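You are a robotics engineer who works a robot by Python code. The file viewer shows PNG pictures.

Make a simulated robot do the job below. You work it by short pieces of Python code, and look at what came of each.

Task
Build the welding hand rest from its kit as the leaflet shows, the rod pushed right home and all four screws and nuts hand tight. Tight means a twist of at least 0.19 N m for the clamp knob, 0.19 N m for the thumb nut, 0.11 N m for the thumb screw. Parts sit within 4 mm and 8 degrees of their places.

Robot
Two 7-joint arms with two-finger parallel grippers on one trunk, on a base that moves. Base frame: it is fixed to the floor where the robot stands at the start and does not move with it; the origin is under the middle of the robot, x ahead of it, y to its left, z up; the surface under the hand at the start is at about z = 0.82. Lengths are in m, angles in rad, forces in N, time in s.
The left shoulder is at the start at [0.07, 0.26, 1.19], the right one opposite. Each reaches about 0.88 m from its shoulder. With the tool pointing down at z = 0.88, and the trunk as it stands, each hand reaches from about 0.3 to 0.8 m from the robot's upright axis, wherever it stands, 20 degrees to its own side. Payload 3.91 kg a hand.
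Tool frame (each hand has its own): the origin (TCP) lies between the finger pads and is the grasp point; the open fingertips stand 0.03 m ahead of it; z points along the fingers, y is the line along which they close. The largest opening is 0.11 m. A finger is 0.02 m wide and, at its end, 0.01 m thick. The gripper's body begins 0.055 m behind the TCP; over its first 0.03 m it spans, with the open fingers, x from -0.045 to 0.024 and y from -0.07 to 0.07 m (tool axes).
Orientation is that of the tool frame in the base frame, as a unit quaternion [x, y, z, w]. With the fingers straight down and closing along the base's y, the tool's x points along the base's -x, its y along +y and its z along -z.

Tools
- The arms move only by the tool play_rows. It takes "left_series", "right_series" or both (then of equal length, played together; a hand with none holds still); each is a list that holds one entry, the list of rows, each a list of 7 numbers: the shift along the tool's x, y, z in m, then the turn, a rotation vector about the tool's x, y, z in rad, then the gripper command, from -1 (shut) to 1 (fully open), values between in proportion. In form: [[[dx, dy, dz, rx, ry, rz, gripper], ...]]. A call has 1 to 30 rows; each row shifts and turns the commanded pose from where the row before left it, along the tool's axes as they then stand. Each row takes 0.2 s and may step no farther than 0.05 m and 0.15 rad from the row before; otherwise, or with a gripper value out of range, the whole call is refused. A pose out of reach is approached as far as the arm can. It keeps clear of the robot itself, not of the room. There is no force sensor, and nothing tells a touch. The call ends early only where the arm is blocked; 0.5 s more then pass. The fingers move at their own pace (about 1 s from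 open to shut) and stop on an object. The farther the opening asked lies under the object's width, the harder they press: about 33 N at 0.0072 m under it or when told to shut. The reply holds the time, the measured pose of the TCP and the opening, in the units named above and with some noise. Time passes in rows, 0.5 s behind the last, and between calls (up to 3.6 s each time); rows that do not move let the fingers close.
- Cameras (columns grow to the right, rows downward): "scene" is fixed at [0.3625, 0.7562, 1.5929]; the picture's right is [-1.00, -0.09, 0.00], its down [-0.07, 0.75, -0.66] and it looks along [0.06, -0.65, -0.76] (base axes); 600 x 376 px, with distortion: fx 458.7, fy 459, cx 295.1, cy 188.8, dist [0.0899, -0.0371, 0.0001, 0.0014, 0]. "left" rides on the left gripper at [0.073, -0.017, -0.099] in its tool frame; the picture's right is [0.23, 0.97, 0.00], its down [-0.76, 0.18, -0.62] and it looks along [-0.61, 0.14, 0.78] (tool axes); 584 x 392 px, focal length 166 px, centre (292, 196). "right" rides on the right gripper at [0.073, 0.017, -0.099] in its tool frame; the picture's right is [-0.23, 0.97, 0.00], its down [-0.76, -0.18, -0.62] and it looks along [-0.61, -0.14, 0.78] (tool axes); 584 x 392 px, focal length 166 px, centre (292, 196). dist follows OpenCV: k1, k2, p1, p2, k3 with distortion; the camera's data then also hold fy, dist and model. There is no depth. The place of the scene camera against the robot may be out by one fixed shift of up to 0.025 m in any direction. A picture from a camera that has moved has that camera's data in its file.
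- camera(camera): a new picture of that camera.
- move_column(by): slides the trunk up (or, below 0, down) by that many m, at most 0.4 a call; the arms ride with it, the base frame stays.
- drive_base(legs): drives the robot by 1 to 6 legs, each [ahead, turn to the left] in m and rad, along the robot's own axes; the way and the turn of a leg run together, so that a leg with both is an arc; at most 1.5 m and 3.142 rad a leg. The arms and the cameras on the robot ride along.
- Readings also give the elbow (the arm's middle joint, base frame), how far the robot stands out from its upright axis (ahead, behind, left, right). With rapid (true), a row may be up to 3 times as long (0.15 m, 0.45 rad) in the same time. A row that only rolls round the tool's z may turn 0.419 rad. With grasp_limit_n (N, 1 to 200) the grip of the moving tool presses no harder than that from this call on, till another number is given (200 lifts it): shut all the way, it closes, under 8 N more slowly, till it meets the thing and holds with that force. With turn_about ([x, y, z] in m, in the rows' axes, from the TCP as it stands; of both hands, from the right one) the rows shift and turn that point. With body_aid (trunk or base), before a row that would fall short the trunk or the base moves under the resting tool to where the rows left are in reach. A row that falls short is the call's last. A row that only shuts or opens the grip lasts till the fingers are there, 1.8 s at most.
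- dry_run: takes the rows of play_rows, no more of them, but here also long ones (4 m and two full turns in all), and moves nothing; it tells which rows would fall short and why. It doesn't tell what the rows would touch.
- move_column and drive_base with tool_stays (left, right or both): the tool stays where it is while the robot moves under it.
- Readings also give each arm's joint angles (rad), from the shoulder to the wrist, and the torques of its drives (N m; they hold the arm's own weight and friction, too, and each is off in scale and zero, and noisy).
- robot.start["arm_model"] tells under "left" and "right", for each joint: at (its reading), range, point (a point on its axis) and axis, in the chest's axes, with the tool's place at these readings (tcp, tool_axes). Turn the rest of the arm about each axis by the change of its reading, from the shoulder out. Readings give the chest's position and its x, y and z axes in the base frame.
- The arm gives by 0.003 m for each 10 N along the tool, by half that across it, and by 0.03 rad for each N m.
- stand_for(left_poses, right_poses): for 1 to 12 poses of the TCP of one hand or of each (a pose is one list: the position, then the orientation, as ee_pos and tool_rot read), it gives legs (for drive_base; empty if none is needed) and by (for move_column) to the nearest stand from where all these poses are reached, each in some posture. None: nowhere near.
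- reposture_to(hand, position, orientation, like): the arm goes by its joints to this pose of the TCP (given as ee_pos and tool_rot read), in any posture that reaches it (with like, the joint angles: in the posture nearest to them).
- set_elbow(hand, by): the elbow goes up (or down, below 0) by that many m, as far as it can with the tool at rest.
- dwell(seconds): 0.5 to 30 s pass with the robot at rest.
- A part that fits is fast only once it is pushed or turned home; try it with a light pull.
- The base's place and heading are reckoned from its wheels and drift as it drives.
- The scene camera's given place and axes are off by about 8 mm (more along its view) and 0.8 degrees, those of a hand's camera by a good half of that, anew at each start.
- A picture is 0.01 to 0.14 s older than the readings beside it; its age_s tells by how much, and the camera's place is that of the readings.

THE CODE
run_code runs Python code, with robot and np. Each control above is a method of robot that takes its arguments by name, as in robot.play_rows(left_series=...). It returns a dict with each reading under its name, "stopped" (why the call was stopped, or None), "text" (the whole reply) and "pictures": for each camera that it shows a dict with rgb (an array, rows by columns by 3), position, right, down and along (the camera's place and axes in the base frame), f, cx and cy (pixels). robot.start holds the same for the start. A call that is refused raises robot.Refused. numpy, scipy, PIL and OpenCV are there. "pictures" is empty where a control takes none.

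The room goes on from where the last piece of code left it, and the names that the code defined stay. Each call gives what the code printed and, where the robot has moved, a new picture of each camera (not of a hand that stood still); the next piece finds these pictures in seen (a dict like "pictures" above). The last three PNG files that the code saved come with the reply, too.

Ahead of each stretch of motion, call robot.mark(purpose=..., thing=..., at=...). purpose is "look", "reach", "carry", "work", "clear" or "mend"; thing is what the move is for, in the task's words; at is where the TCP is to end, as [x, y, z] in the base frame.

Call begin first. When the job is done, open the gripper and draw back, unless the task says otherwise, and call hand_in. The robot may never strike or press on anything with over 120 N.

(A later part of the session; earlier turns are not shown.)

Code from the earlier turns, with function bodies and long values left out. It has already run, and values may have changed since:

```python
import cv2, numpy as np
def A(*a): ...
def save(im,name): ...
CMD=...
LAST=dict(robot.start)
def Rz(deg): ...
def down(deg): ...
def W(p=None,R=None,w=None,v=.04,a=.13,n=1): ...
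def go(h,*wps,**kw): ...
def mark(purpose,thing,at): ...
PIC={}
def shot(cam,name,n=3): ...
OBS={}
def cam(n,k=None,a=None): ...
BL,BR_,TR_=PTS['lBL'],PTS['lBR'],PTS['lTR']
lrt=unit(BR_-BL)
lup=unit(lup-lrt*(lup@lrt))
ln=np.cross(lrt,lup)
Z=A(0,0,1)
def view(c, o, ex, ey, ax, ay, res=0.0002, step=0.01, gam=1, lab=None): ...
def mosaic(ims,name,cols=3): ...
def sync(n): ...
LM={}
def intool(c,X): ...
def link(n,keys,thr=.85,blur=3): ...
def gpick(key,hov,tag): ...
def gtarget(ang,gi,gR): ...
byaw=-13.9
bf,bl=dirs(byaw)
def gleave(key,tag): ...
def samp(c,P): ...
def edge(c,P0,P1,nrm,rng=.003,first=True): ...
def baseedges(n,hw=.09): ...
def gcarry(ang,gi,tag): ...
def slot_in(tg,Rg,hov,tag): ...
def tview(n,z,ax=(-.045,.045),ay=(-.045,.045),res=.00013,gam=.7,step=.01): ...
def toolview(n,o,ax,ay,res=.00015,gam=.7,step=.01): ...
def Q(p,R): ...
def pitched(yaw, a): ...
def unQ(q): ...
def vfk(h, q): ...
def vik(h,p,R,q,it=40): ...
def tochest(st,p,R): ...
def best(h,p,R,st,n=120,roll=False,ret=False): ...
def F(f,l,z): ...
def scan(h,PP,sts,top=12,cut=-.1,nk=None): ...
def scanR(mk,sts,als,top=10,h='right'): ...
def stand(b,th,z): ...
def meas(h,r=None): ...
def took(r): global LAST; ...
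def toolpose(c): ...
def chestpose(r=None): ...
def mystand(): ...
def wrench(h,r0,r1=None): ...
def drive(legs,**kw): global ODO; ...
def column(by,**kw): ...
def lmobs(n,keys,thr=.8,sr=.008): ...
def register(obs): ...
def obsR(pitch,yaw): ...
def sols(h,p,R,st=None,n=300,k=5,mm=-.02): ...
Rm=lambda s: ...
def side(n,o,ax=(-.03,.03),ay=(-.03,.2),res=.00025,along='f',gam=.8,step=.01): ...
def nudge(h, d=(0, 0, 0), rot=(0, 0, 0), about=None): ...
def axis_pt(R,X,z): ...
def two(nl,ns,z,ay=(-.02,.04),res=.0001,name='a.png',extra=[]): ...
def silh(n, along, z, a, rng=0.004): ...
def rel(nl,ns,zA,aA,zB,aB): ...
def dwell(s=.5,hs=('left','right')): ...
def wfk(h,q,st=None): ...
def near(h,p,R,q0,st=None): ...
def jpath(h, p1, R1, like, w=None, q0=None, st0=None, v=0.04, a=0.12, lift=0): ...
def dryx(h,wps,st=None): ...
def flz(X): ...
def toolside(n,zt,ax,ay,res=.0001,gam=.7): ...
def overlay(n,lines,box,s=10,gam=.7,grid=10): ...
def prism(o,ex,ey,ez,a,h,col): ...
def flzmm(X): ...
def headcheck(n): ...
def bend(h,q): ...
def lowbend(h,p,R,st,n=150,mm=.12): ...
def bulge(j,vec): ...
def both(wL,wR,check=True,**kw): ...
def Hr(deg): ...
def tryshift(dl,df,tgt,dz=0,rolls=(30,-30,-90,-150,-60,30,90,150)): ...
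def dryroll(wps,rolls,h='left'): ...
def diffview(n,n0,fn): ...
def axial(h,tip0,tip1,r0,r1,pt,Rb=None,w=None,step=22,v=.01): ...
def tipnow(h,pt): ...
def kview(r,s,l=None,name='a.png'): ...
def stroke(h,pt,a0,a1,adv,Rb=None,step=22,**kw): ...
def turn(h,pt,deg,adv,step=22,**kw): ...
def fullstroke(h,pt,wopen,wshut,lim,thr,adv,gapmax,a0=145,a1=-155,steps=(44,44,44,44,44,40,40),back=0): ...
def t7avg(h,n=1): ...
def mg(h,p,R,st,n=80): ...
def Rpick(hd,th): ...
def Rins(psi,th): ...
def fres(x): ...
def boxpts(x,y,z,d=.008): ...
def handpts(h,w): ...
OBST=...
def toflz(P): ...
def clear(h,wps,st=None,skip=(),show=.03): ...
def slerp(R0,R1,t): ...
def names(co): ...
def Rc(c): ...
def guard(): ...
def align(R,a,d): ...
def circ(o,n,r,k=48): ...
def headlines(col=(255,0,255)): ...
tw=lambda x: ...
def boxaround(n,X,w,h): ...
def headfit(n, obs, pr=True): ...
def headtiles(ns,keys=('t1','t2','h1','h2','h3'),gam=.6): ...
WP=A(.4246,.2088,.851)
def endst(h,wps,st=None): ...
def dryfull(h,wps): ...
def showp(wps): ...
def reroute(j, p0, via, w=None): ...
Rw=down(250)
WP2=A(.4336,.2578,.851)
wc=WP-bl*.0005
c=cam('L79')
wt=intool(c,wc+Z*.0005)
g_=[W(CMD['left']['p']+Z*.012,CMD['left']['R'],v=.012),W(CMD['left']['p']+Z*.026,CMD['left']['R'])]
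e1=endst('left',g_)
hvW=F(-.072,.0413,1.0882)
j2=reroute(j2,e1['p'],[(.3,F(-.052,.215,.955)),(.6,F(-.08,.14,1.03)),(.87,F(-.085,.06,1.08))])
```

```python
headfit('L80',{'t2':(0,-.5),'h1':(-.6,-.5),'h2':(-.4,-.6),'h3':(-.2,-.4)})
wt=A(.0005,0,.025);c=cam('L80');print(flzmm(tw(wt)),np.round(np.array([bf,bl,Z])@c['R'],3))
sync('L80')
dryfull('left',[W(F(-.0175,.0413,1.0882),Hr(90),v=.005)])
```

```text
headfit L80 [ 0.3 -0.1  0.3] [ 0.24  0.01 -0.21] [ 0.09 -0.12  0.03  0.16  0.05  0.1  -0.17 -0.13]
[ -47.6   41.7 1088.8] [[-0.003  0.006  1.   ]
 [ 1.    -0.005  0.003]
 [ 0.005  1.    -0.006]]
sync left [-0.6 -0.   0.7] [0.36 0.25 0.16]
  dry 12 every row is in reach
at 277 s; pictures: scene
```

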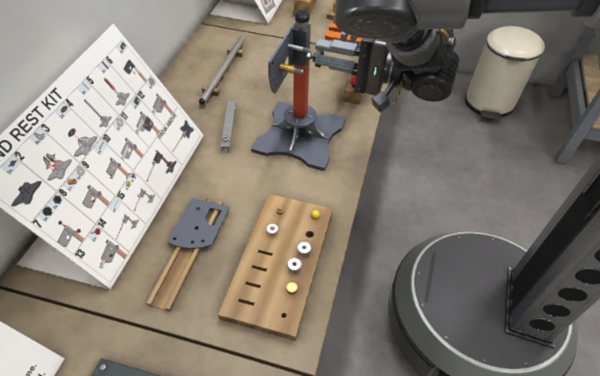

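```python
R1=CMD['left']['R'].copy()
go('left',W(F(-.0365,.0413,1.0882)-R1@wt,R1,v=.006))
r0=dict(LAST)
shot('left','L81');shot('right','R55');c=cam('L81');print(flzmm(tw(wt)))
save(np.vstack([headtiles(['L81']),np.hstack([tview('L80',.025,(-.025,.025),(-.02,.02),.0001,step=.005),tview('L81',.025,(-.025,.025),(-.02,.02),.0001,step=.005)]),side('R55',F(-.032,.0413,1.0882),(-.06,.04),(-.02,.02),.0001,'l',step=.005)]),'a.png')
```

```text
left t=277.7 p [0.3559 0.0138 1.0859] dp mm [ 0.8 -1.  -2.4] dR deg [-0.12 -0.17  0.17] gap 0.021 q [ 1.49  0.19 -2.37  2.01 -0.51 -1.98  1.27] tq [19.52, 0.02, 4.18, -0.59, 0.67, -1.28, -0.22] ch 1.3639
[ -35.3   41.2 1086.4]
at 278 s; pictures: scene, right, left, a.png
```

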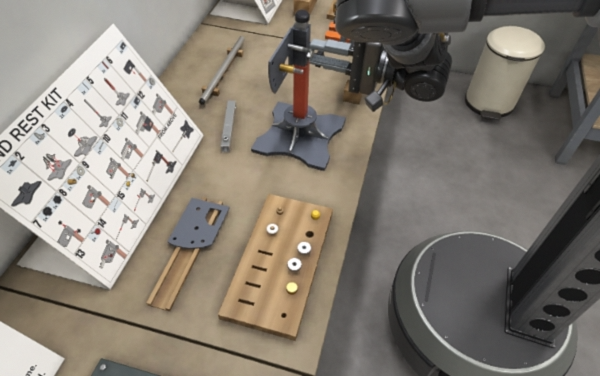

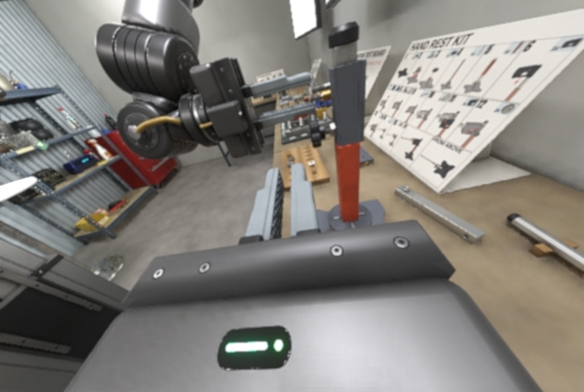

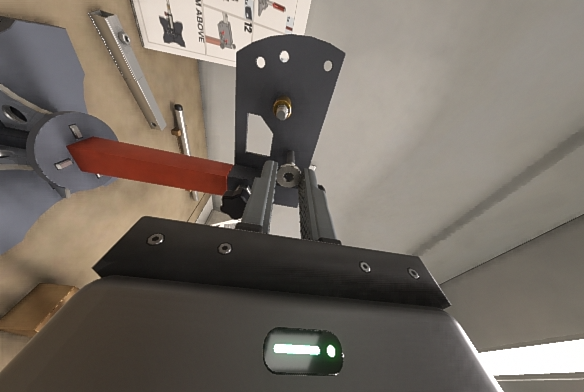

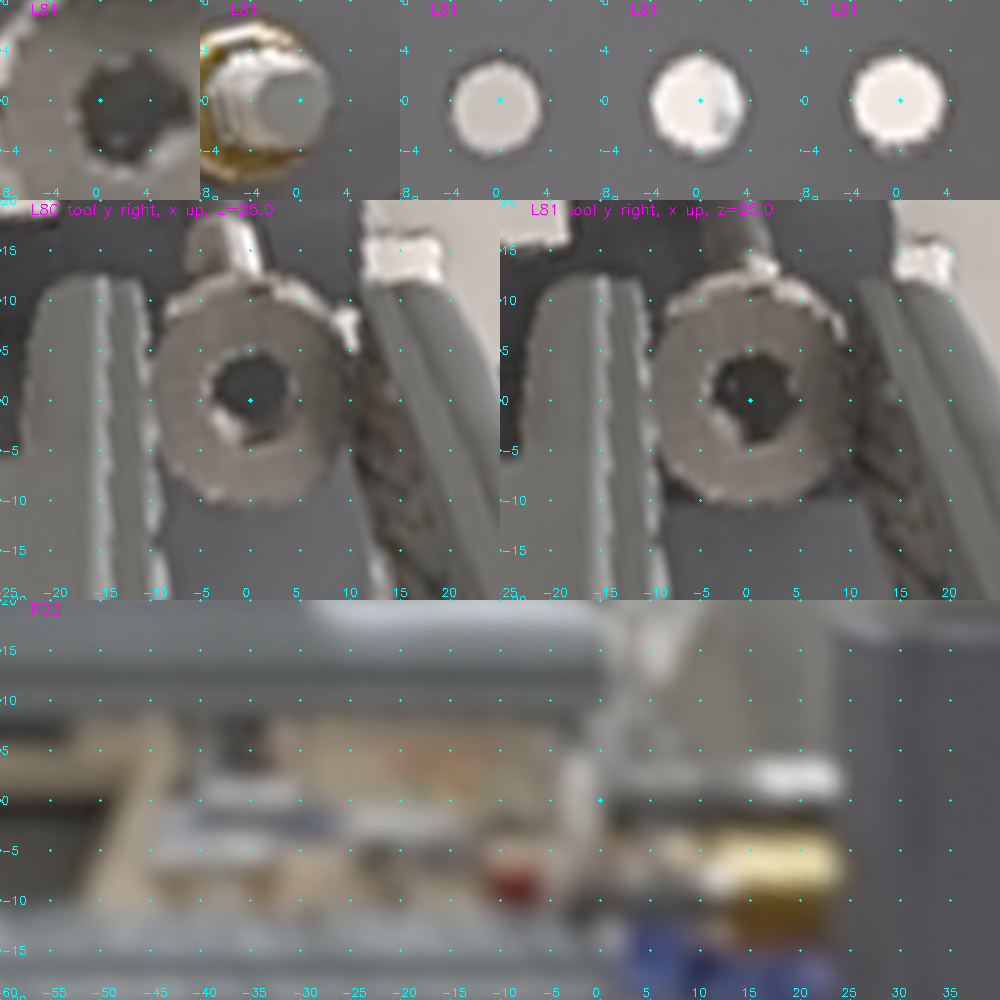

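```python
sync('L81');p1,R1=nudge('left',(-.3,.5,1.5))
go('left',W(p1,R1,v=.006))
r0=dict(LAST)
shot('left','L82');shot('right','R56');c=cam('L82');print(flzmm(tw(wt)))
save(np.vstack([headtiles(['L82']),np.hstack([tview('L81',.025,(-.025,.025),(-.02,.02),.0001,step=.005),tview('L82',.025,(-.025,.025),(-.02,.02),.0001,step=.005)]),side('R56',F(-.032,.0413,1.0882),(-.06,.04),(-.02,.02),.0001,'l',step=.005)]),'a.png')
```

```text
sync left [ 1.2 -0.4 -1.9] [-0.1  -0.14  0.15]
left t=278.4 p [0.3563 0.0144 1.0886] dp mm [ 0.2 -0.5  0.6] dR deg [-0.02 -0.03  0.02] gap 0.021 q [ 1.49  0.21 -2.35  2.02 -0.53 -1.98  1.27] tq [20.0, -0.77, 3.91, -0.4, 0.64, -1.41, -0.25] ch 1.3601
[ -35.1   41.  1088.7]
at 278 s; pictures: scene, right, a.png
```

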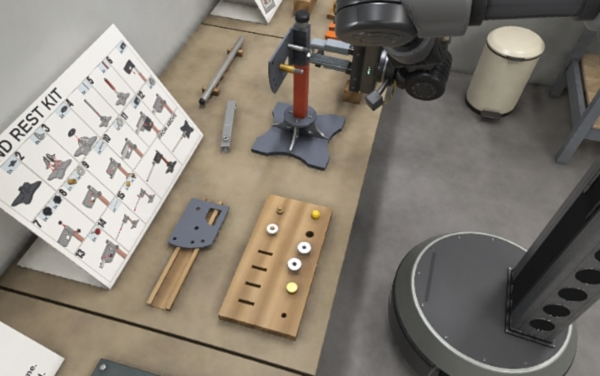

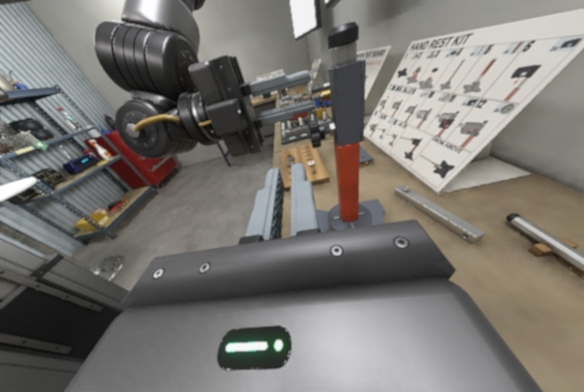

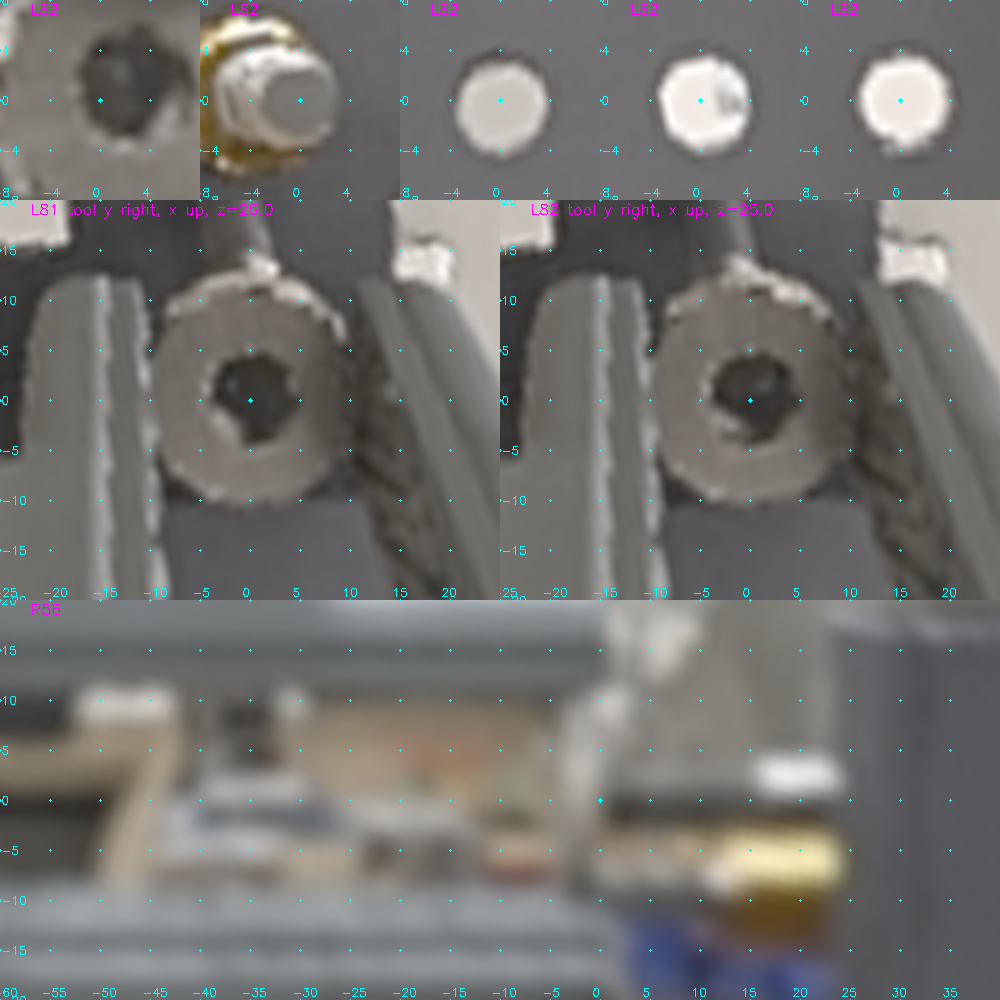

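```python
p1,R1=nudge('left',(7,0,-.2))
go('left',W(p1,R1,v=.002))
wrench('left',r0)
shot('left','L83');shot('right','R57');c=cam('L83');print(flzmm(tw(wt)))
save(np.vstack([headtiles(['L83']),np.hstack([tview('L82',.025,(-.025,.025),(-.02,.02),.0001,step=.005),tview('L83',.025,(-.025,.025),(-.02,.02),.0001,step=.005)]),side('R57',F(-.032,.0413,1.0882),(-.06,.04),(-.02,.02),.0001,'l',step=.005)]),'a.png')
```

```text
left t=279.4 p [0.3634 0.0128 1.0878] dp mm [ 0.5 -0.4  0. ] dR deg [-0.02 -0.03  0.02] gap 0.021 q [ 1.48  0.22 -2.31  2.   -0.61 -1.96  1.3 ] tq [19.83, 0.24, 4.76, -0.39, 0.61, -1.26, -0.25] ch 1.3601
applied F(f,l,z) [0.8 0.4 0.3] M [-0.01  0.24  0.07]
[ -28.1   41.4 1088.4]
at 279 s; pictures: scene, right, left, a.png
```

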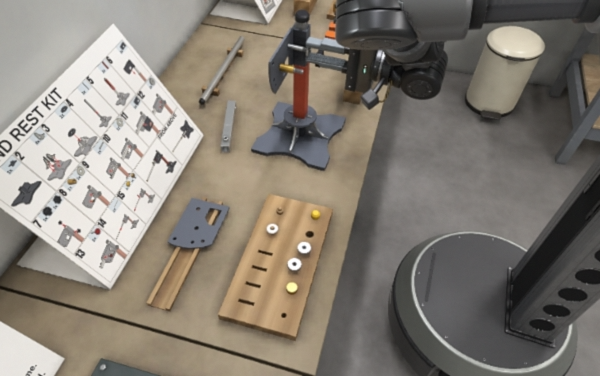

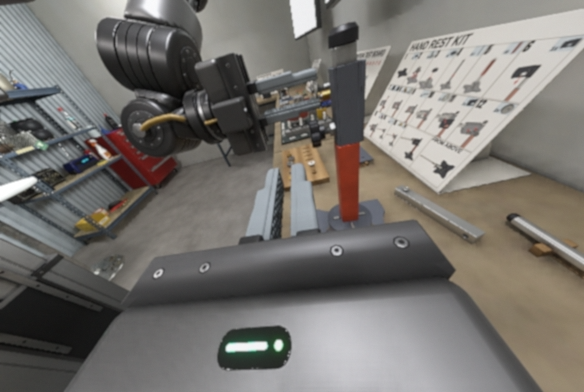

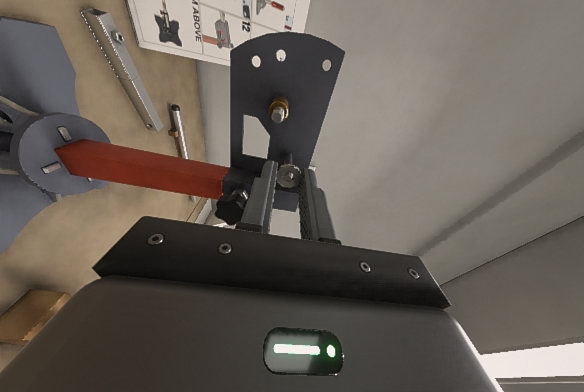

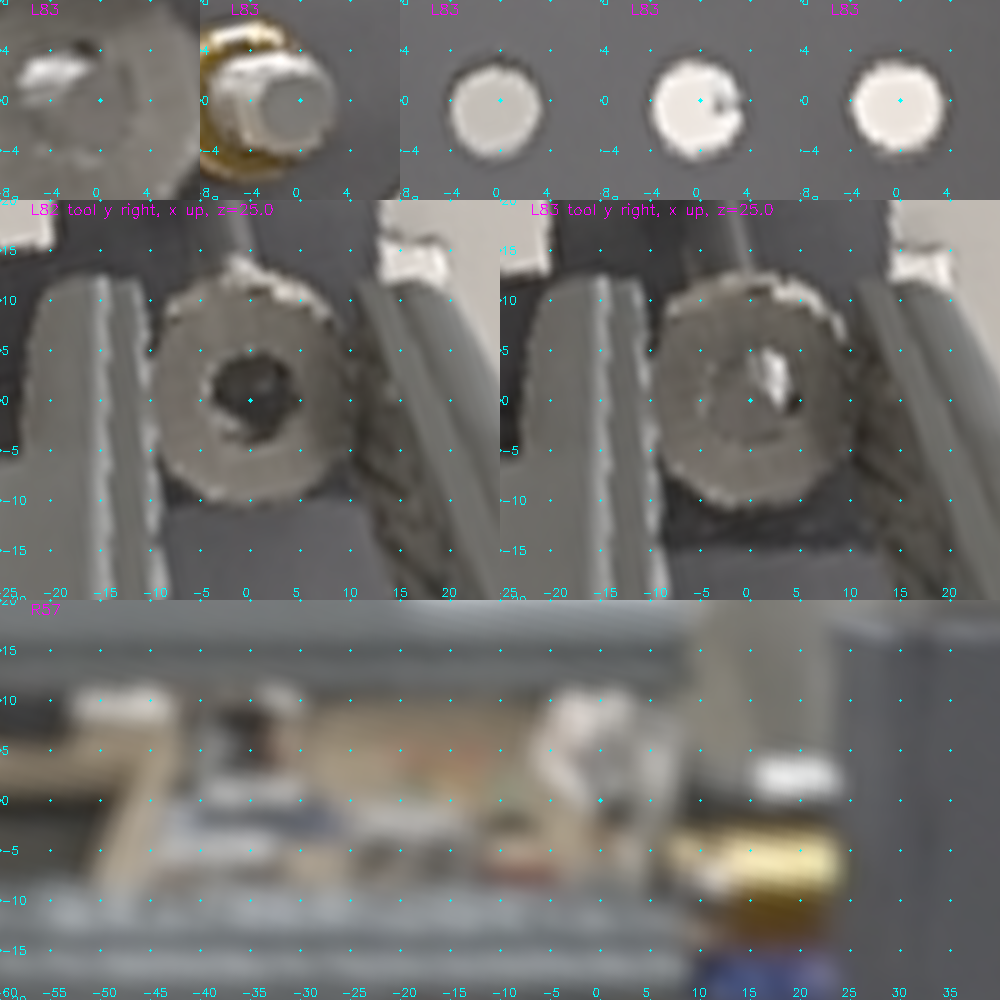

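```python
p1,R1=nudge('left',(36.3,-.3,0))
print(flzmm(p1));clear('left',[W(p1,R1,w=.021,v=.01)])
go('left',W(p1-bf*.004,R1,v=.008),W(p1,R1,v=.003))
wrench('left',r0)
shot('left','L84');shot('scene','S41');c=cam('L84');print(flzmm(tw(wt)))
save(np.vstack([headtiles(['L84']),np.hstack([tview('L83',.025,(-.025,.025),(-.02,.02),.0001,step=.005),tview('L84',.025,(-.025,.025),(-.02,.02),.0001,step=.005)])]),'a.png')
```

```text
[ -17.3   40.8 1087.8]
4 rows; {'finger-plate': (0, 3), 'finger-post': (15, 3), 'finger-knob': (13, 3), 'finger-stud1': (6, 0), 'body-knob': (27, 3)}
left t=281.2 p [0.3981 0.0043 1.0883] dp mm [-0.   0.   0.5] dR deg [ 0.06  0.14 -0.04] gap 0.021 q [ 1.53  0.19 -2.35  1.9  -0.64 -1.84  1.38] tq [21.39, 0.54, 5.06, -0.91, 0.58, -1.72, -0.18] ch 1.36
applied F(f,l,z) [1.6 1.1 2.6] M [-0.07  0.2   0.03]
[   7.7   41.1 1088.5]
at 281 s; pictures: scene, right, left, a.png
```

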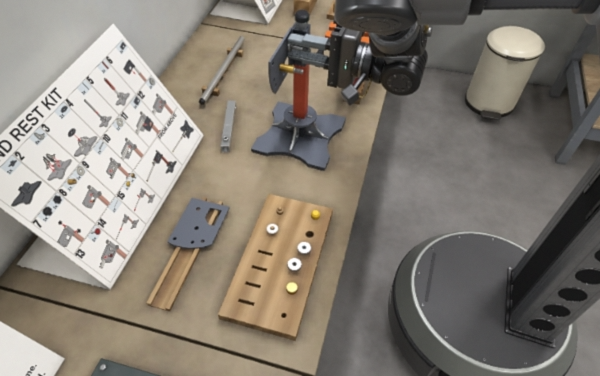

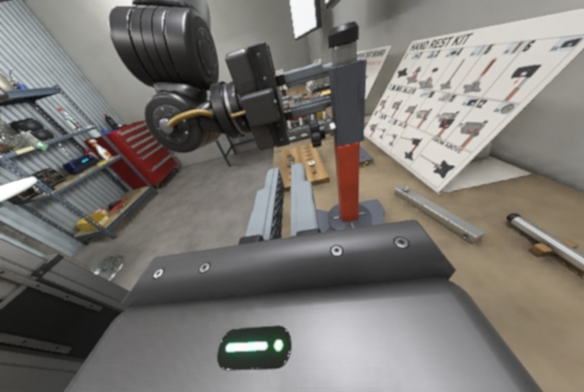

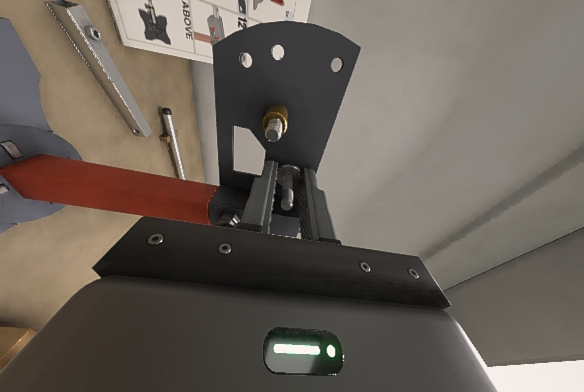

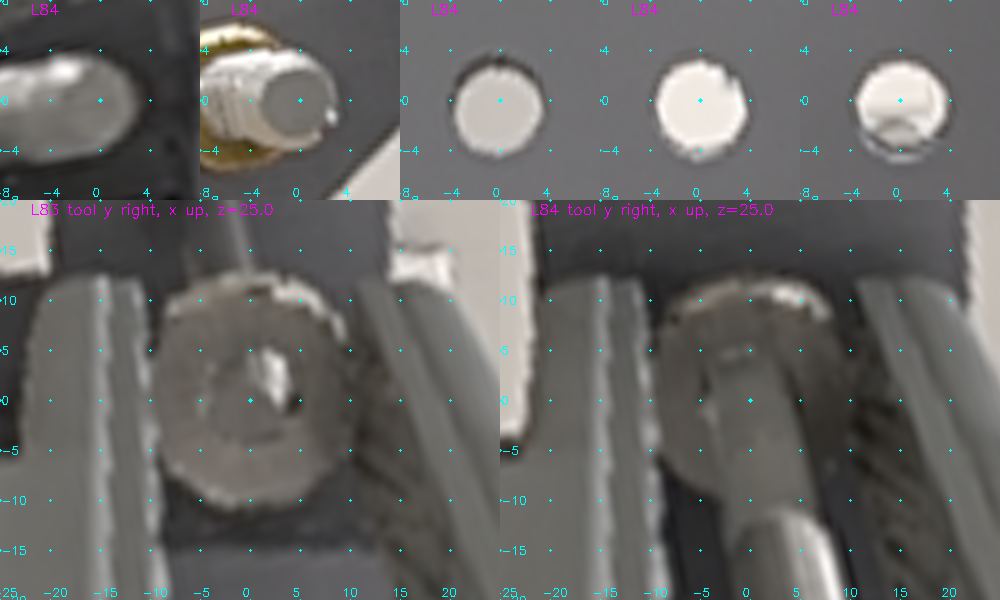

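```python
o_=F(.18,0,.841)
ims=[view(n,o_,-bl,bf,(-.12,.12),(-.03,.03),.0002,.01,.8) for n in ['L69','L71','L84','S41']]
save(np.vstack(ims),'a.png')
```

```text
at 281 s; pictures: a.png
```

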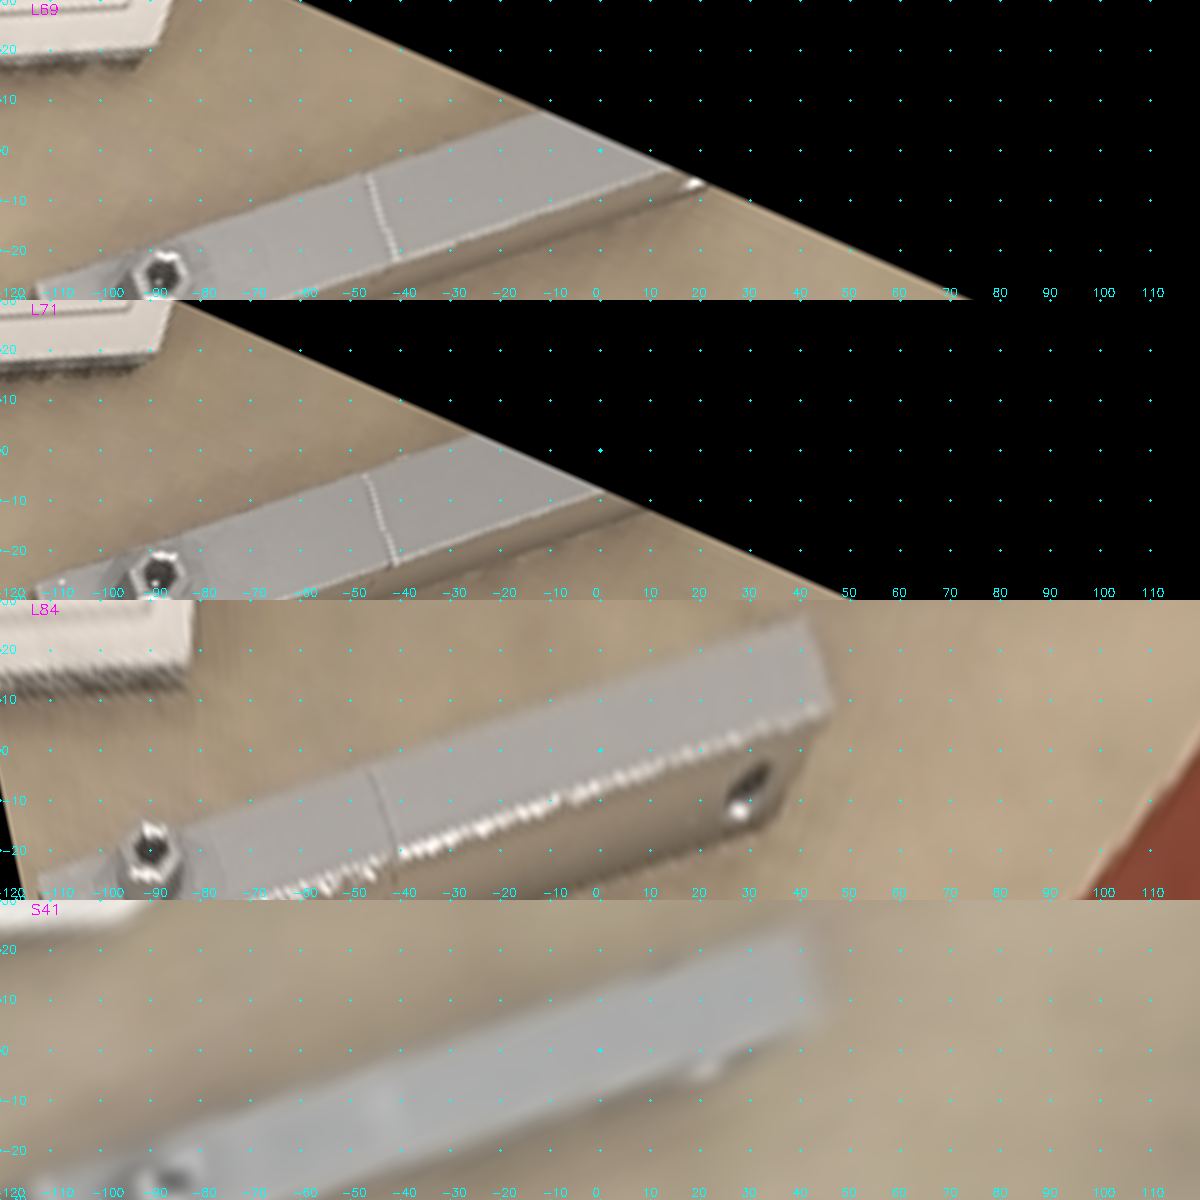

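```python
an=np.radians(18.9);au=bl*np.cos(an)-bf*np.sin(an);anr=bf*np.cos(an)+bl*np.sin(an)
aseam=F(.18-.0133,.0435,.841)
ims=[view(n,aseam,-au,anr,(-.085,.105),(-.02,.016),.00016,.01,.8) for n in ['L69','L84','L68']]
ims+=[view(n,aseam-anr*.0095,-au,Z,(-.085,.105),(-.025,.011),.00016,.01,.7) for n in ['L84','L83','L68']]
save(np.vstack(ims),'a.png')
```

```text
at 281 s; pictures: a.png
```

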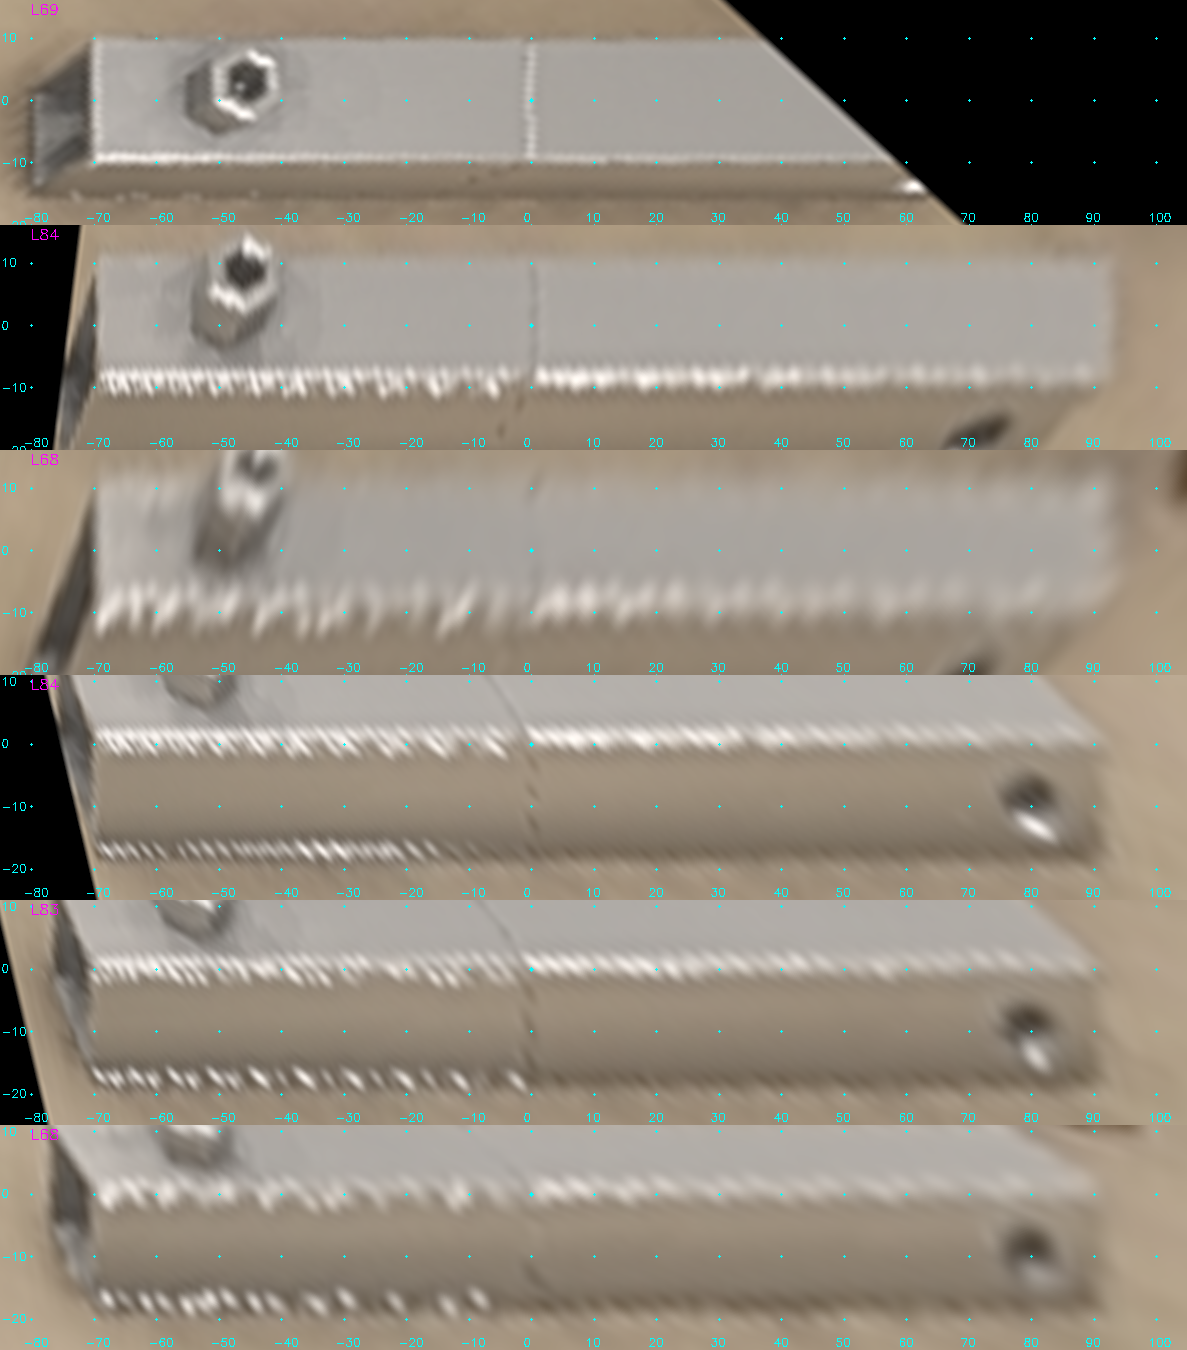

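```python
aG=aseam+au*.034;aG[2]=.854
Rap=down(byaw+90+18.9);Rpl=down(byaw+90)
print(np.round(np.array([bf,bl,Z])@Rap,2),flzmm(aG))
st0=mystand()
tests={'armpick':(aG,Rap),'armpick2':(aG+Z*.06,Rap),'armpre':(F(-.05,.155,1.115),Rpl),'armput':(F(.001,.155,1.115),Rpl),'cover':(A(.59,.25,.858),down(256)),'lvl_in':(F(-.04,.04,1.087),Hr(90)),'nut':(F(-.072,.04,1.087),Hr(0)),'nut2':(F(-.072,.086,1.071),Hr(0))}
for df in [.05,.07,.09,.11]:
  for z in [1.22,1.28,1.36,1.42]:
    st=(st0[0]+df*bf[0],st0[1]+df*bf[1],st0[2],z)
    print(df,z,{k:round(float(mg('left',p,R,st)),2) for k,(p,R) in tests.items()})
```

```text
[[ 0.32 -0.95  0.  ]
 [-0.95 -0.32  0.  ]
 [ 0.    0.   -1.  ]] [155.7  75.7 854. ]
0.05 1.22 {'armpick': 0.22, 'armpick2': 0.24, 'armpre': 0.32, 'armput': 0.25, 'cover': 0.28, 'lvl_in': 0.05, 'nut': 0.02, 'nut2': -0.01}
0.05 1.28 {'armpick': -9.0, 'armpick2': 0.22, 'armpre': 0.3, 'armput': 0.23, 'cover': 0.38, 'lvl_in': 0.13, 'nut': 0.11, 'nut2': 0.13}
0.05 1.36 {'armpick': -9.0, 'armpick2': -9.0, 'armpre': 0.25, 'armput': 0.27, 'cover': -9.0, 'lvl_in': 0.31, 'nut': 0.33, 'nut2': 0.33}
0.05 1.42 {'armpick': -9.0, 'armpick2': -9.0, 'armpre': 0.35, 'armput': 0.38, 'cover': -9.0, 'lvl_in': 0.45, 'nut': 0.32, 'nut2': 0.32}
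0.07 1.22 {'armpick': 0.31, 'armpick2': 0.19, 'armpre': 0.34, 'armput': 0.28, 'cover': 0.35, 'lvl_in': 0.02, 'nut': -0.04, 'nut2': -0.06}
0.07 1.28 {'armpick': 0.23, 'armpick2': 0.31, 'armpre': 0.33, 'armput': 0.25, 'cover': 0.37, 'lvl_in': 0.1, 'nut': 0.08, 'nut2': 0.07}
0.07 1.36 {'armpick': -9.0, 'armpick2': 0.11, 'armpre': 0.27, 'armput': 0.29, 'cover': 0.23, 'lvl_in': 0.29, 'nut': 0.23, 'nut2': 0.23}
0.07 1.42 {'armpick': -9.0, 'armpick2': -9.0, 'armpre': 0.32, 'armput': 0.39, 'cover': -9.0, 'lvl_in': 0.38, 'nut': 0.22, 'nut2': 0.22}
0.09 1.22 {'armpick': 0.23, 'armpick2': 0.31, 'armpre': 0.34, 'armput': 0.3, 'cover': 0.38, 'lvl_in': -0.01, 'nut': -0.1, 'nut2': -0.12}
0.09 1.28 {'armpick': 0.32, 'armpick2': 0.23, 'armpre': 0.37, 'armput': 0.28, 'cover': 0.41, 'lvl_in': 0.07, 'nut': 0.05, 'nut2': 0.04}
0.09 1.36 {'armpick': -0.17, 'armpick2': 0.32, 'armpre': 0.3, 'armput': 0.23, 'cover': 0.43, 'lvl_in': 0.29, 'nut': 0.12, 'nut2': 0.13}
0.09 1.42 {'armpick': -9.0, 'armpick2': -0.17, 'armpre': 0.28, 'armput': 0.37, 'cover': -0.1, 'lvl_in': 0.28, 'nut': 0.12, 'nut2': 0.12}
0.11 1.22 {'armpick': 0.31, 'armpick2': 0.33, 'armpre': 0.35, 'armput': 0.34, 'cover': 0.39, 'lvl_in': -0.07, 'nut': -0.15, 'nut2': -0.17}
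0.11 1.28 {'armpick': 0.31, 'armpick2': 0.31, 'armpre': 0.36, 'armput': 0.31, 'cover': 0.41, 'lvl_in': 0.06, 'nut': -0.0, 'nut2': 0.0}
0.11 1.36 {'armpick': 0.28, 'armpick2': 0.33, 'armpre': 0.33, 'armput': 0.26, 'cover': 0.47, 'lvl_in': 0.19, 'nut': 0.02, 'nut2': 0.02}
0.11 1.42 {'armpick': -9.0, 'armpick2': 0.28, 'armpre': 0.27, 'armput': 0.34, 'cover': 0.27, 'lvl_in': 0.18, 'nut': 0.01, 'nut2': 0.01}
at 281 s; pictures: none, as the robot has not moved
```

```python
def armclear(h,p,R,st,n=200,mm=0.):
    q,m,P=best(h,p,R,st,n,ret=True);i=np.where(m>mm)[0]
    if not len(i): return None
    Pw=P[i]@Rz(np.radians(st[2])).T+A(st[0],st[1],st[3]) if np.allclose(Rz(np.pi/2)@A(1,0,0),A(0,1,0),atol=1e-6) else P[i]@Rz(st[2]).T+A(st[0],st[1],st[3])
    t=np.linspace(0,1,12)[:,None];out=[]
    for Pk,qq,mk in zip(Pw,q[i],m[i]):
        Y=toflz(np.vstack([Pk[3]+t*(Pk[4]-Pk[3]),Pk[4]+t*(Pk[5]-Pk[4])]));d=9
        for k in ('plate','post','stud2'):
            b=np.array(OBST[k]);d=min(d,np.linalg.norm(np.maximum(0,np.maximum(b[:,0]-Y,Y-b[:,1])),axis=1).min())
        out.append((round(d-.055,3),round(float(mk),2),np.round(qq,2).tolist(),np.round(toflz(Pk[3])*1e3).tolist()))
    return out
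TH=40
Rap=Rpick(-90+18.9,TH);Rpl=Rpick(-90,TH)
aC=aseam+au*.029;aC[2]=.831
pap=aC-Rap[:,2]*.0285
for df,z in [(.05,1.28),(.07,1.28),(.07,1.33),(.09,1.3),(.09,1.36)]:
    st=(st0[0]+df*bf[0],st0[1]+df*bf[1],st0[2],z);print(df,z)
    for nm,p,R in [('pick',pap,Rap),('pre',F(-.05,.15,1.092)-Rpl[:,2]*.0285,Rpl),('put',F(0,.15,1.092)-Rpl[:,2]*.0285,Rpl)]:
        o=armclear('left',p,R,st)
        if o: print('  ',nm,'worst',min(o),'bestm',max(o,key=lambda x:x[1]))
        else: print('  ',nm,None)
```

```text
0.05 1.28
   pick worst (np.float64(0.019), 0.01, [1.23, 0.19, -1.64, 0.36, -0.82, 0.61, -2.51], [-136.0, 215.0, 1152.0]) bestm (np.float64(0.032), 0.35, [1.34, 0.29, -2.2, 0.7, -0.2, 0.67, -1.85], [-136.0, 258.0, 1177.0])
   pre worst (np.float64(0.166), 0.01, [1.32, 0.91, -0.97, 1.78, -1.45, 0.38, -2.22], [-243.0, 455.0, 1233.0]) bestm (np.float64(0.166), 0.64, [1.9, 0.97, -1.93, 1.85, -0.83, 0.56, -2.06], [-264.0, 469.0, 1347.0])
   put worst (np.float64(0.157), 0.01, [2.17, 0.71, -2.56, 1.68, -0.24, 0.74, -1.88], [-232.0, 409.0, 1426.0]) bestm (np.float64(0.157), 0.63, [1.88, 0.86, -1.94, 1.64, -0.84, 0.65, -2.14], [-232.0, 441.0, 1351.0])
0.07 1.28
   pick worst (np.float64(0.041), 0.36, [1.37, 0.36, -2.21, 0.88, -0.19, 0.56, -1.84], [-119.0, 282.0, 1190.0]) bestm (np.float64(0.041), 0.51, [1.33, 0.37, -2.04, 0.86, -0.36, 0.54, -1.99], [-123.0, 285.0, 1179.0])
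   pre worst (np.float64(0.166), 0.01, [1.27, 0.94, -0.91, 1.87, -1.46, 0.38, -2.16], [-234.0, 464.0, 1226.0]) bestm (np.float64(0.166), 0.58, [1.9, 1.01, -1.9, 1.93, -0.84, 0.53, -2.03], [-256.0, 479.0, 1343.0])
   put worst (np.float64(0.157), 0.0, [1.37, 0.85, -1.04, 1.63, -1.46, 0.39, -2.31], [-205.0, 440.0, 1243.0]) bestm (np.float64(0.157), 0.63, [1.89, 0.9, -1.94, 1.73, -0.83, 0.61, -2.1], [-225.0, 453.0, 1350.0])
0.07 1.33
   pick worst (np.float64(0.019), 0.01, [1.15, 0.19, -1.68, 0.36, -0.71, 0.61, -2.49], [-129.0, 215.0, 1171.0]) bestm (np.float64(0.034), 0.3, [1.25, 0.27, -2.26, 0.65, -0.08, 0.65, -1.81], [-126.0, 251.0, 1193.0])
   pre worst (np.float64(0.166), 0.02, [2.13, 0.85, -2.54, 1.94, -0.32, 0.51, -1.97], [-237.0, 447.0, 1448.0]) bestm (np.float64(0.166), 0.6, [1.79, 1.01, -1.93, 1.92, -0.78, 0.46, -2.1], [-249.0, 477.0, 1369.0])
   put worst (np.float64(0.157), 0.0, [2.08, 0.75, -2.56, 1.75, -0.23, 0.63, -1.94], [-208.0, 418.0, 1450.0]) bestm (np.float64(0.157), 0.65, [1.76, 0.9, -1.91, 1.71, -0.8, 0.55, -2.16], [-218.0, 453.0, 1369.0])
0.09 1.3
   pick worst (np.float64(0.046), 0.45, [1.32, 0.4, -2.12, 0.95, -0.25, 0.49, -1.93], [-108.0, 296.0, 1196.0]) bestm (np.float64(0.047), 0.57, [1.26, 0.41, -1.91, 0.92, -0.44, 0.45, -2.1], [-114.0, 299.0, 1181.0])
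   pre worst (np.float64(0.166), 0.01, [1.15, 0.96, -0.82, 1.96, -1.46, 0.34, -2.14], [-228.0, 470.0, 1224.0]) bestm (np.float64(0.166), 0.51, [1.71, 1.07, -1.69, 2.0, -0.94, 0.45, -2.05], [-245.0, 490.0, 1326.0])
   put worst (np.float64(0.157), 0.01, [1.27, 0.88, -0.96, 1.72, -1.46, 0.35, -2.28], [-198.0, 449.0, 1240.0]) bestm (np.float64(0.157), 0.64, [1.84, 0.95, -1.91, 1.81, -0.82, 0.55, -2.1], [-215.0, 464.0, 1355.0])
0.09 1.36
   pick worst (np.float64(0.024), 0.0, [1.08, 0.2, -1.56, 0.35, -0.75, 0.54, -2.61], [-119.0, 217.0, 1182.0]) bestm (np.float64(0.035), 0.32, [1.18, 0.29, -2.15, 0.67, -0.16, 0.6, -1.94], [-116.0, 256.0, 1203.0])
   pre worst (np.float64(0.166), 0.02, [0.97, 0.92, -0.75, 1.91, -1.45, 0.23, -2.26], [-238.0, 463.0, 1241.0]) bestm (np.float64(0.166), 0.55, [1.57, 1.05, -1.7, 1.96, -0.88, 0.37, -2.15], [-239.0, 487.0, 1355.0])
   put worst (np.float64(0.157), 0.0, [1.09, 0.84, -0.86, 1.68, -1.46, 0.24, -2.38], [-205.0, 441.0, 1253.0]) bestm (np.float64(0.157), 0.68, [1.68, 0.94, -1.89, 1.77, -0.78, 0.47, -2.18], [-207.0, 462.0, 1378.0])
at 281 s; pictures: none, as the robot has not moved
```

```python
print(flzmm(BL),np.round(np.array([bf,bl,Z])@lup,3),np.round(np.array([bf,bl,Z])@lrt,3),np.round(np.array([bf,bl,Z])@ln,3))
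stN=(st0[0]+.07*bf[0],st0[1]+.07*bf[1],st0[2],1.28)
sols('right',CMD['right']['p'],CMD['right']['R'],stN,k=3)
def board(h,p,R,w):
    n_=ln if ln@bf<0 else -ln
    return {k:round(float(((p+X@R.T-BL)@n_).min()*1e3)) for k,X in handpts(h,w).items()}
print(board('left',pap,Rap,.036),board('left',A(.59,.25,.858),down(256),.105))
p0_=CMD['left']['p'];R0_=CMD['left']['R']
w0=[W(w=.034,n=1),W(p0_-bf*.056+bl*.003,R0_,v=.03)];e0=endst('left',w0)
stage=F(-.01,.28,1.04)
o=armclear('left',stage,Rap,mystand());print(max(o,key=lambda x:x[1]))
j,q1=jpath('left',stage,Rap,max(o,key=lambda x:x[1])[2],w=.036,st0=e0,v=.2,a=.14);showp(j[::2]);print(np.round(q1,2))
j=reroute(j,e0['p'],[(.2,F(-.1,.09,1.09)),(.5,F(-.085,.18,1.08)),(.8,F(-.04,.25,1.055))])
clear('left',w0+j);dryfull('left',w0+j)
```

```text
[193.4 496.8 830.2] [0.475 0.019 0.88 ] [ 0.059 -0.998 -0.01 ] [-0.878 -0.056  0.475]
  m -0.00 [ 0.42  0.15 -0.07  1.75 -1.47  0.13 -2.54] elbow z 0.95
  m 0.67 [ 0.62  0.58 -0.81  1.84 -0.66  0.37 -2.32] elbow z 1.02
  m 0.65 [ 0.87  0.71 -1.3   1.86 -0.23  0.42 -2.18] elbow z 1.09
  m -0.01 [ 1.55  0.47 -2.57  1.82  0.92  0.32 -1.81] elbow z 1.25
{'finger': 31, 'body': 34, 'cam': 86, 'wrist': 91} {'finger': 27, 'body': 59, 'cam': 123, 'wrist': 111}
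(np.float64(0.221), 0.73, [1.48, 0.95, -1.84, 1.34, -0.71, 0.52, -2.27], [-300.0, 464.0, 1330.0])
[ -62   51 1076] [ -41   69 1052] [ -24   88 1031] [ -10  109 1009] [  1 131 992] [  7 153 977] [ 10 174 968] [ 11 195 964] [  8 215 969] [  4 234 981] [  -1  252 1000] [  -7  271 1026]
[ 1.48  0.95 -1.84  1.34 -0.71  0.52 -2.27]
28 rows; {'finger-plate': (0, 0), 'finger-post': (15, 0), 'finger-knob': (13, 0), 'finger-stud1': (12, 0), 'body-knob': (27, 0), 'finger-stud2': (26, 3)}
  dry 28 left hand would fall short: row 17, 18, 19, 20, 21, 22, 23, 24, 25, 26, 27, 28 (row 17: joint 7 at its end (1 is at the shoulder); short by 0.009 m and 0.087 rad; another posture of the arm reaches the last pose; with body_aid the robot looks for a place from which the rows are in reach)
at 281 s; pictures: scene
```

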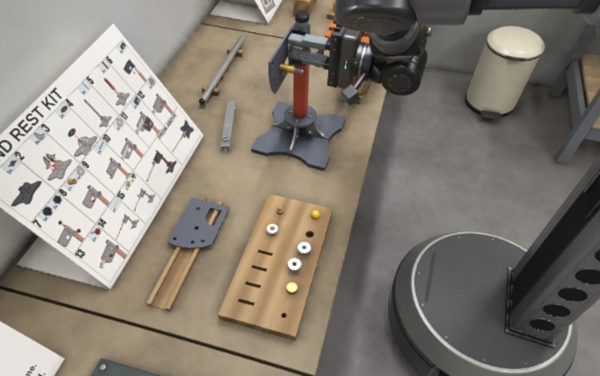

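```python
like=[1.48,.95,-1.84,1.34,-.71,.52,-2.27]
for stage in [F(-.01,.28,1.04),F(-.02,.27,1.03)]:
  j0,q1=jpath('left',stage,Rap,like,w=.036,st0=e0,v=.2,a=.14)
  for vias in [[(.15,F(-.085,.075,1.06)),(.4,F(-.05,.14,1.0)),(.7,F(-.02,.22,.99))],[(.15,F(-.09,.075,1.07)),(.4,F(-.06,.14,1.03)),(.7,F(-.03,.22,1.02))]]:
    j=reroute(j0,e0['p'],vias);clear('left',w0+j);dryfull('left',w0+j)
```

```text
28 rows; {'finger-plate': (0, 0), 'finger-post': (15, 0), 'finger-knob': (13, 0), 'finger-stud1': (12, 0), 'body-knob': (27, 0), 'finger-stud2': (13, 8), 'body-stud2': (14, 14)}
  dry 28 every row is in reach
28 rows; {'finger-plate': (0, 0), 'finger-post': (15, 0), 'finger-knob': (13, 0), 'finger-stud1': (12, 0), 'body-knob': (27, 0), 'finger-stud2': (12, 9), 'body-stud2': (28, 15)}
  dry 28 left hand would fall short: row 19, 20, 21, 22, 23, 24, 25, 26, 27, 28 (row 19: the arm would meet the robot's body; short by 0.008 m and 0.105 rad; another posture of the arm reaches the last pose; with body_aid the robot looks for a place from which the rows are in reach)
28 rows; {'finger-plate': (0, 0), 'finger-post': (15, 0), 'finger-knob': (13, 0), 'finger-stud1': (12, 0), 'body-knob': (27, 0), 'finger-stud2': (13, 8), 'body-stud2': (15, 14)}
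  dry 28 every row is in reach
28 rows; {'finger-plate': (0, 0), 'finger-post': (15, 0), 'finger-knob': (13, 0), 'finger-stud1': (12, 0), 'body-knob': (27, 0), 'finger-stud2': (12, 9), 'body-stud2': (29, 15)}
  dry 28 left hand would fall short: row 18, 19, 20, 21, 22, 23, 24, 25, 26, 27, 28 (row 18: the arm would meet the robot's body; short by 0.004 m and 0.035 rad; another posture of the arm reaches the last pose; with body_aid the robot looks for a place from which the rows are in reach)
at 281 s; pictures: scene
```

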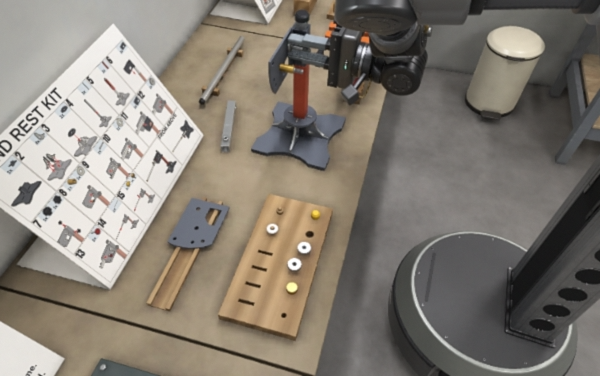

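```python
stage=F(-.01,.28,1.035)
j0,q1=jpath('left',stage,Rap,like,w=.036,st0=e0,v=.2,a=.14)
j=reroute(j0,e0['p'],[(.15,F(-.096,.075,1.058)),(.4,F(-.066,.148,.992)),(.7,F(-.022,.225,.985))]);clear('left',w0+j)
if dryfull('left',w0+j):
    mark('clear','first washer',e0['p']);go('left',*w0,quiet=True,grasp_limit_n=200)
    shot('left','L85')
    mark('reach','grey arm',pap);go('left',*j)
    shot('left','L86');shot('right','R58');shot('scene','S42')
    save(np.vstack([headtiles(['L85']),side('S42',F(0,.0413,1.0882),(-.05,.05),(-.02,.02),.0001,'l',step=.005)]),'a.png')
```

```text
28 rows; {'finger-plate': (0, 0), 'finger-post': (15, 0), 'finger-knob': (13, 0), 'finger-stud1': (12, 0), 'body-knob': (27, 0), 'finger-stud2': (26, 8)}
  dry 28 every row is in reach
left t=289.1 p [0.4634 0.2337 1.0366] dp mm [ 0.7 -1.   1.6] dR deg [-0.14 -0.39  0.09] gap 0.0358 q [ 1.3   0.94 -1.51  1.29 -0.92  0.44 -2.41] tq [19.7, 3.68, 7.21, -1.35, 1.29, 0.35, -0.17] ch 1.3641
at 289 s; pictures: scene, right, left, a.png
```

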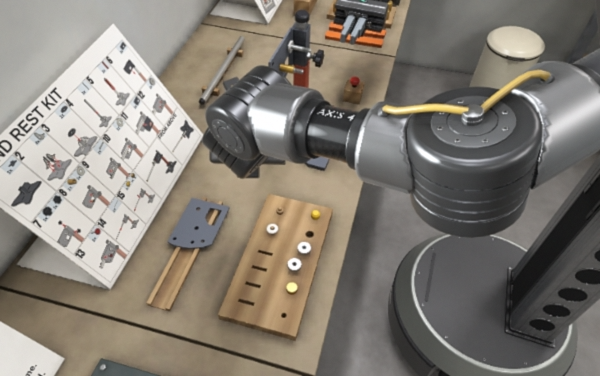

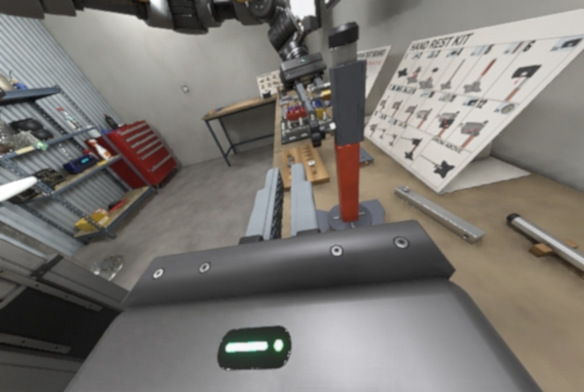

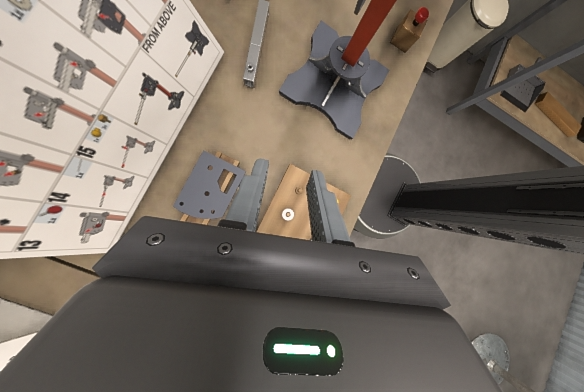

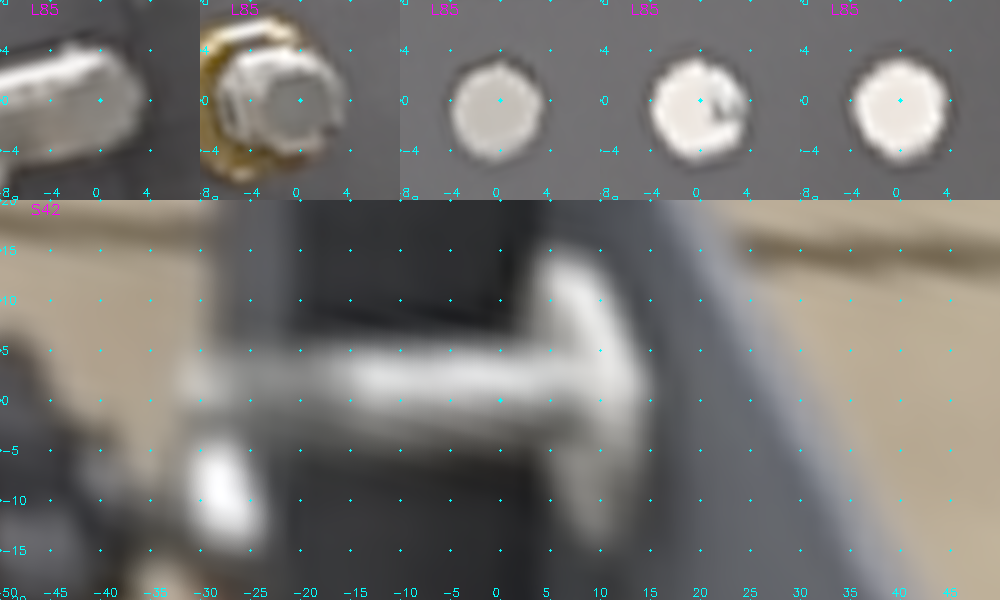

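```python
drive([[.07,0]],tool_stays='right')
column(-.08,tool_stays='right')
shot('left','L87');shot('right','R59');shot('scene','S43')
print(flzmm(CMD['left']['p']),flzmm(CMD['right']['p']),list(LM))
obs=lmobs('L87',list(LM))
```

```text
None [-0.1384, 0.0071, -0.237] (np.float64(-0.14203409240409443), np.float64(0.0058157567685859), np.float64(-13.521962237877874), np.float64(1.3637))
None (np.float64(-0.14173589003163392), np.float64(0.006316830959758158), np.float64(-13.52752821159435), np.float64(1.2851))
[ 58.6 281.1 955.8] [ -74.5 -112.2 1046.7] ['W1', 'W2', 'N1', 'N2', 'TS', 'sF', 'sL', 'sR', 'bFR', 'bNL', 'tFL', 'tFR', 'W1b', 'W2b', 'tslot', 'a1', 'a2', 'a3', 'a4', 'a5', 'b1', 'b2', 'b3', 'b4', 'b5', 'dF', 'dN', 'dL', 'dR', 'hA', 'hB', 'hboss2', 'pinT', 'poN']
L87 bNL [4.7 7.5 0. ] 0.85; L87 tFR [1.1 1.8 0. ] 0.88; L87 a1 [0.2 4.1 0. ] 0.87; L87 a2 [2.2 6.8 0. ] 0.85; L87 b1 [-1.9 -5.5  0. ] 0.83; L87 b3 [-2.4  1.1  0. ] 0.92; L87 dF [0.4 1.6 0. ] 0.9;
at 294 s; pictures: scene, right, left
```

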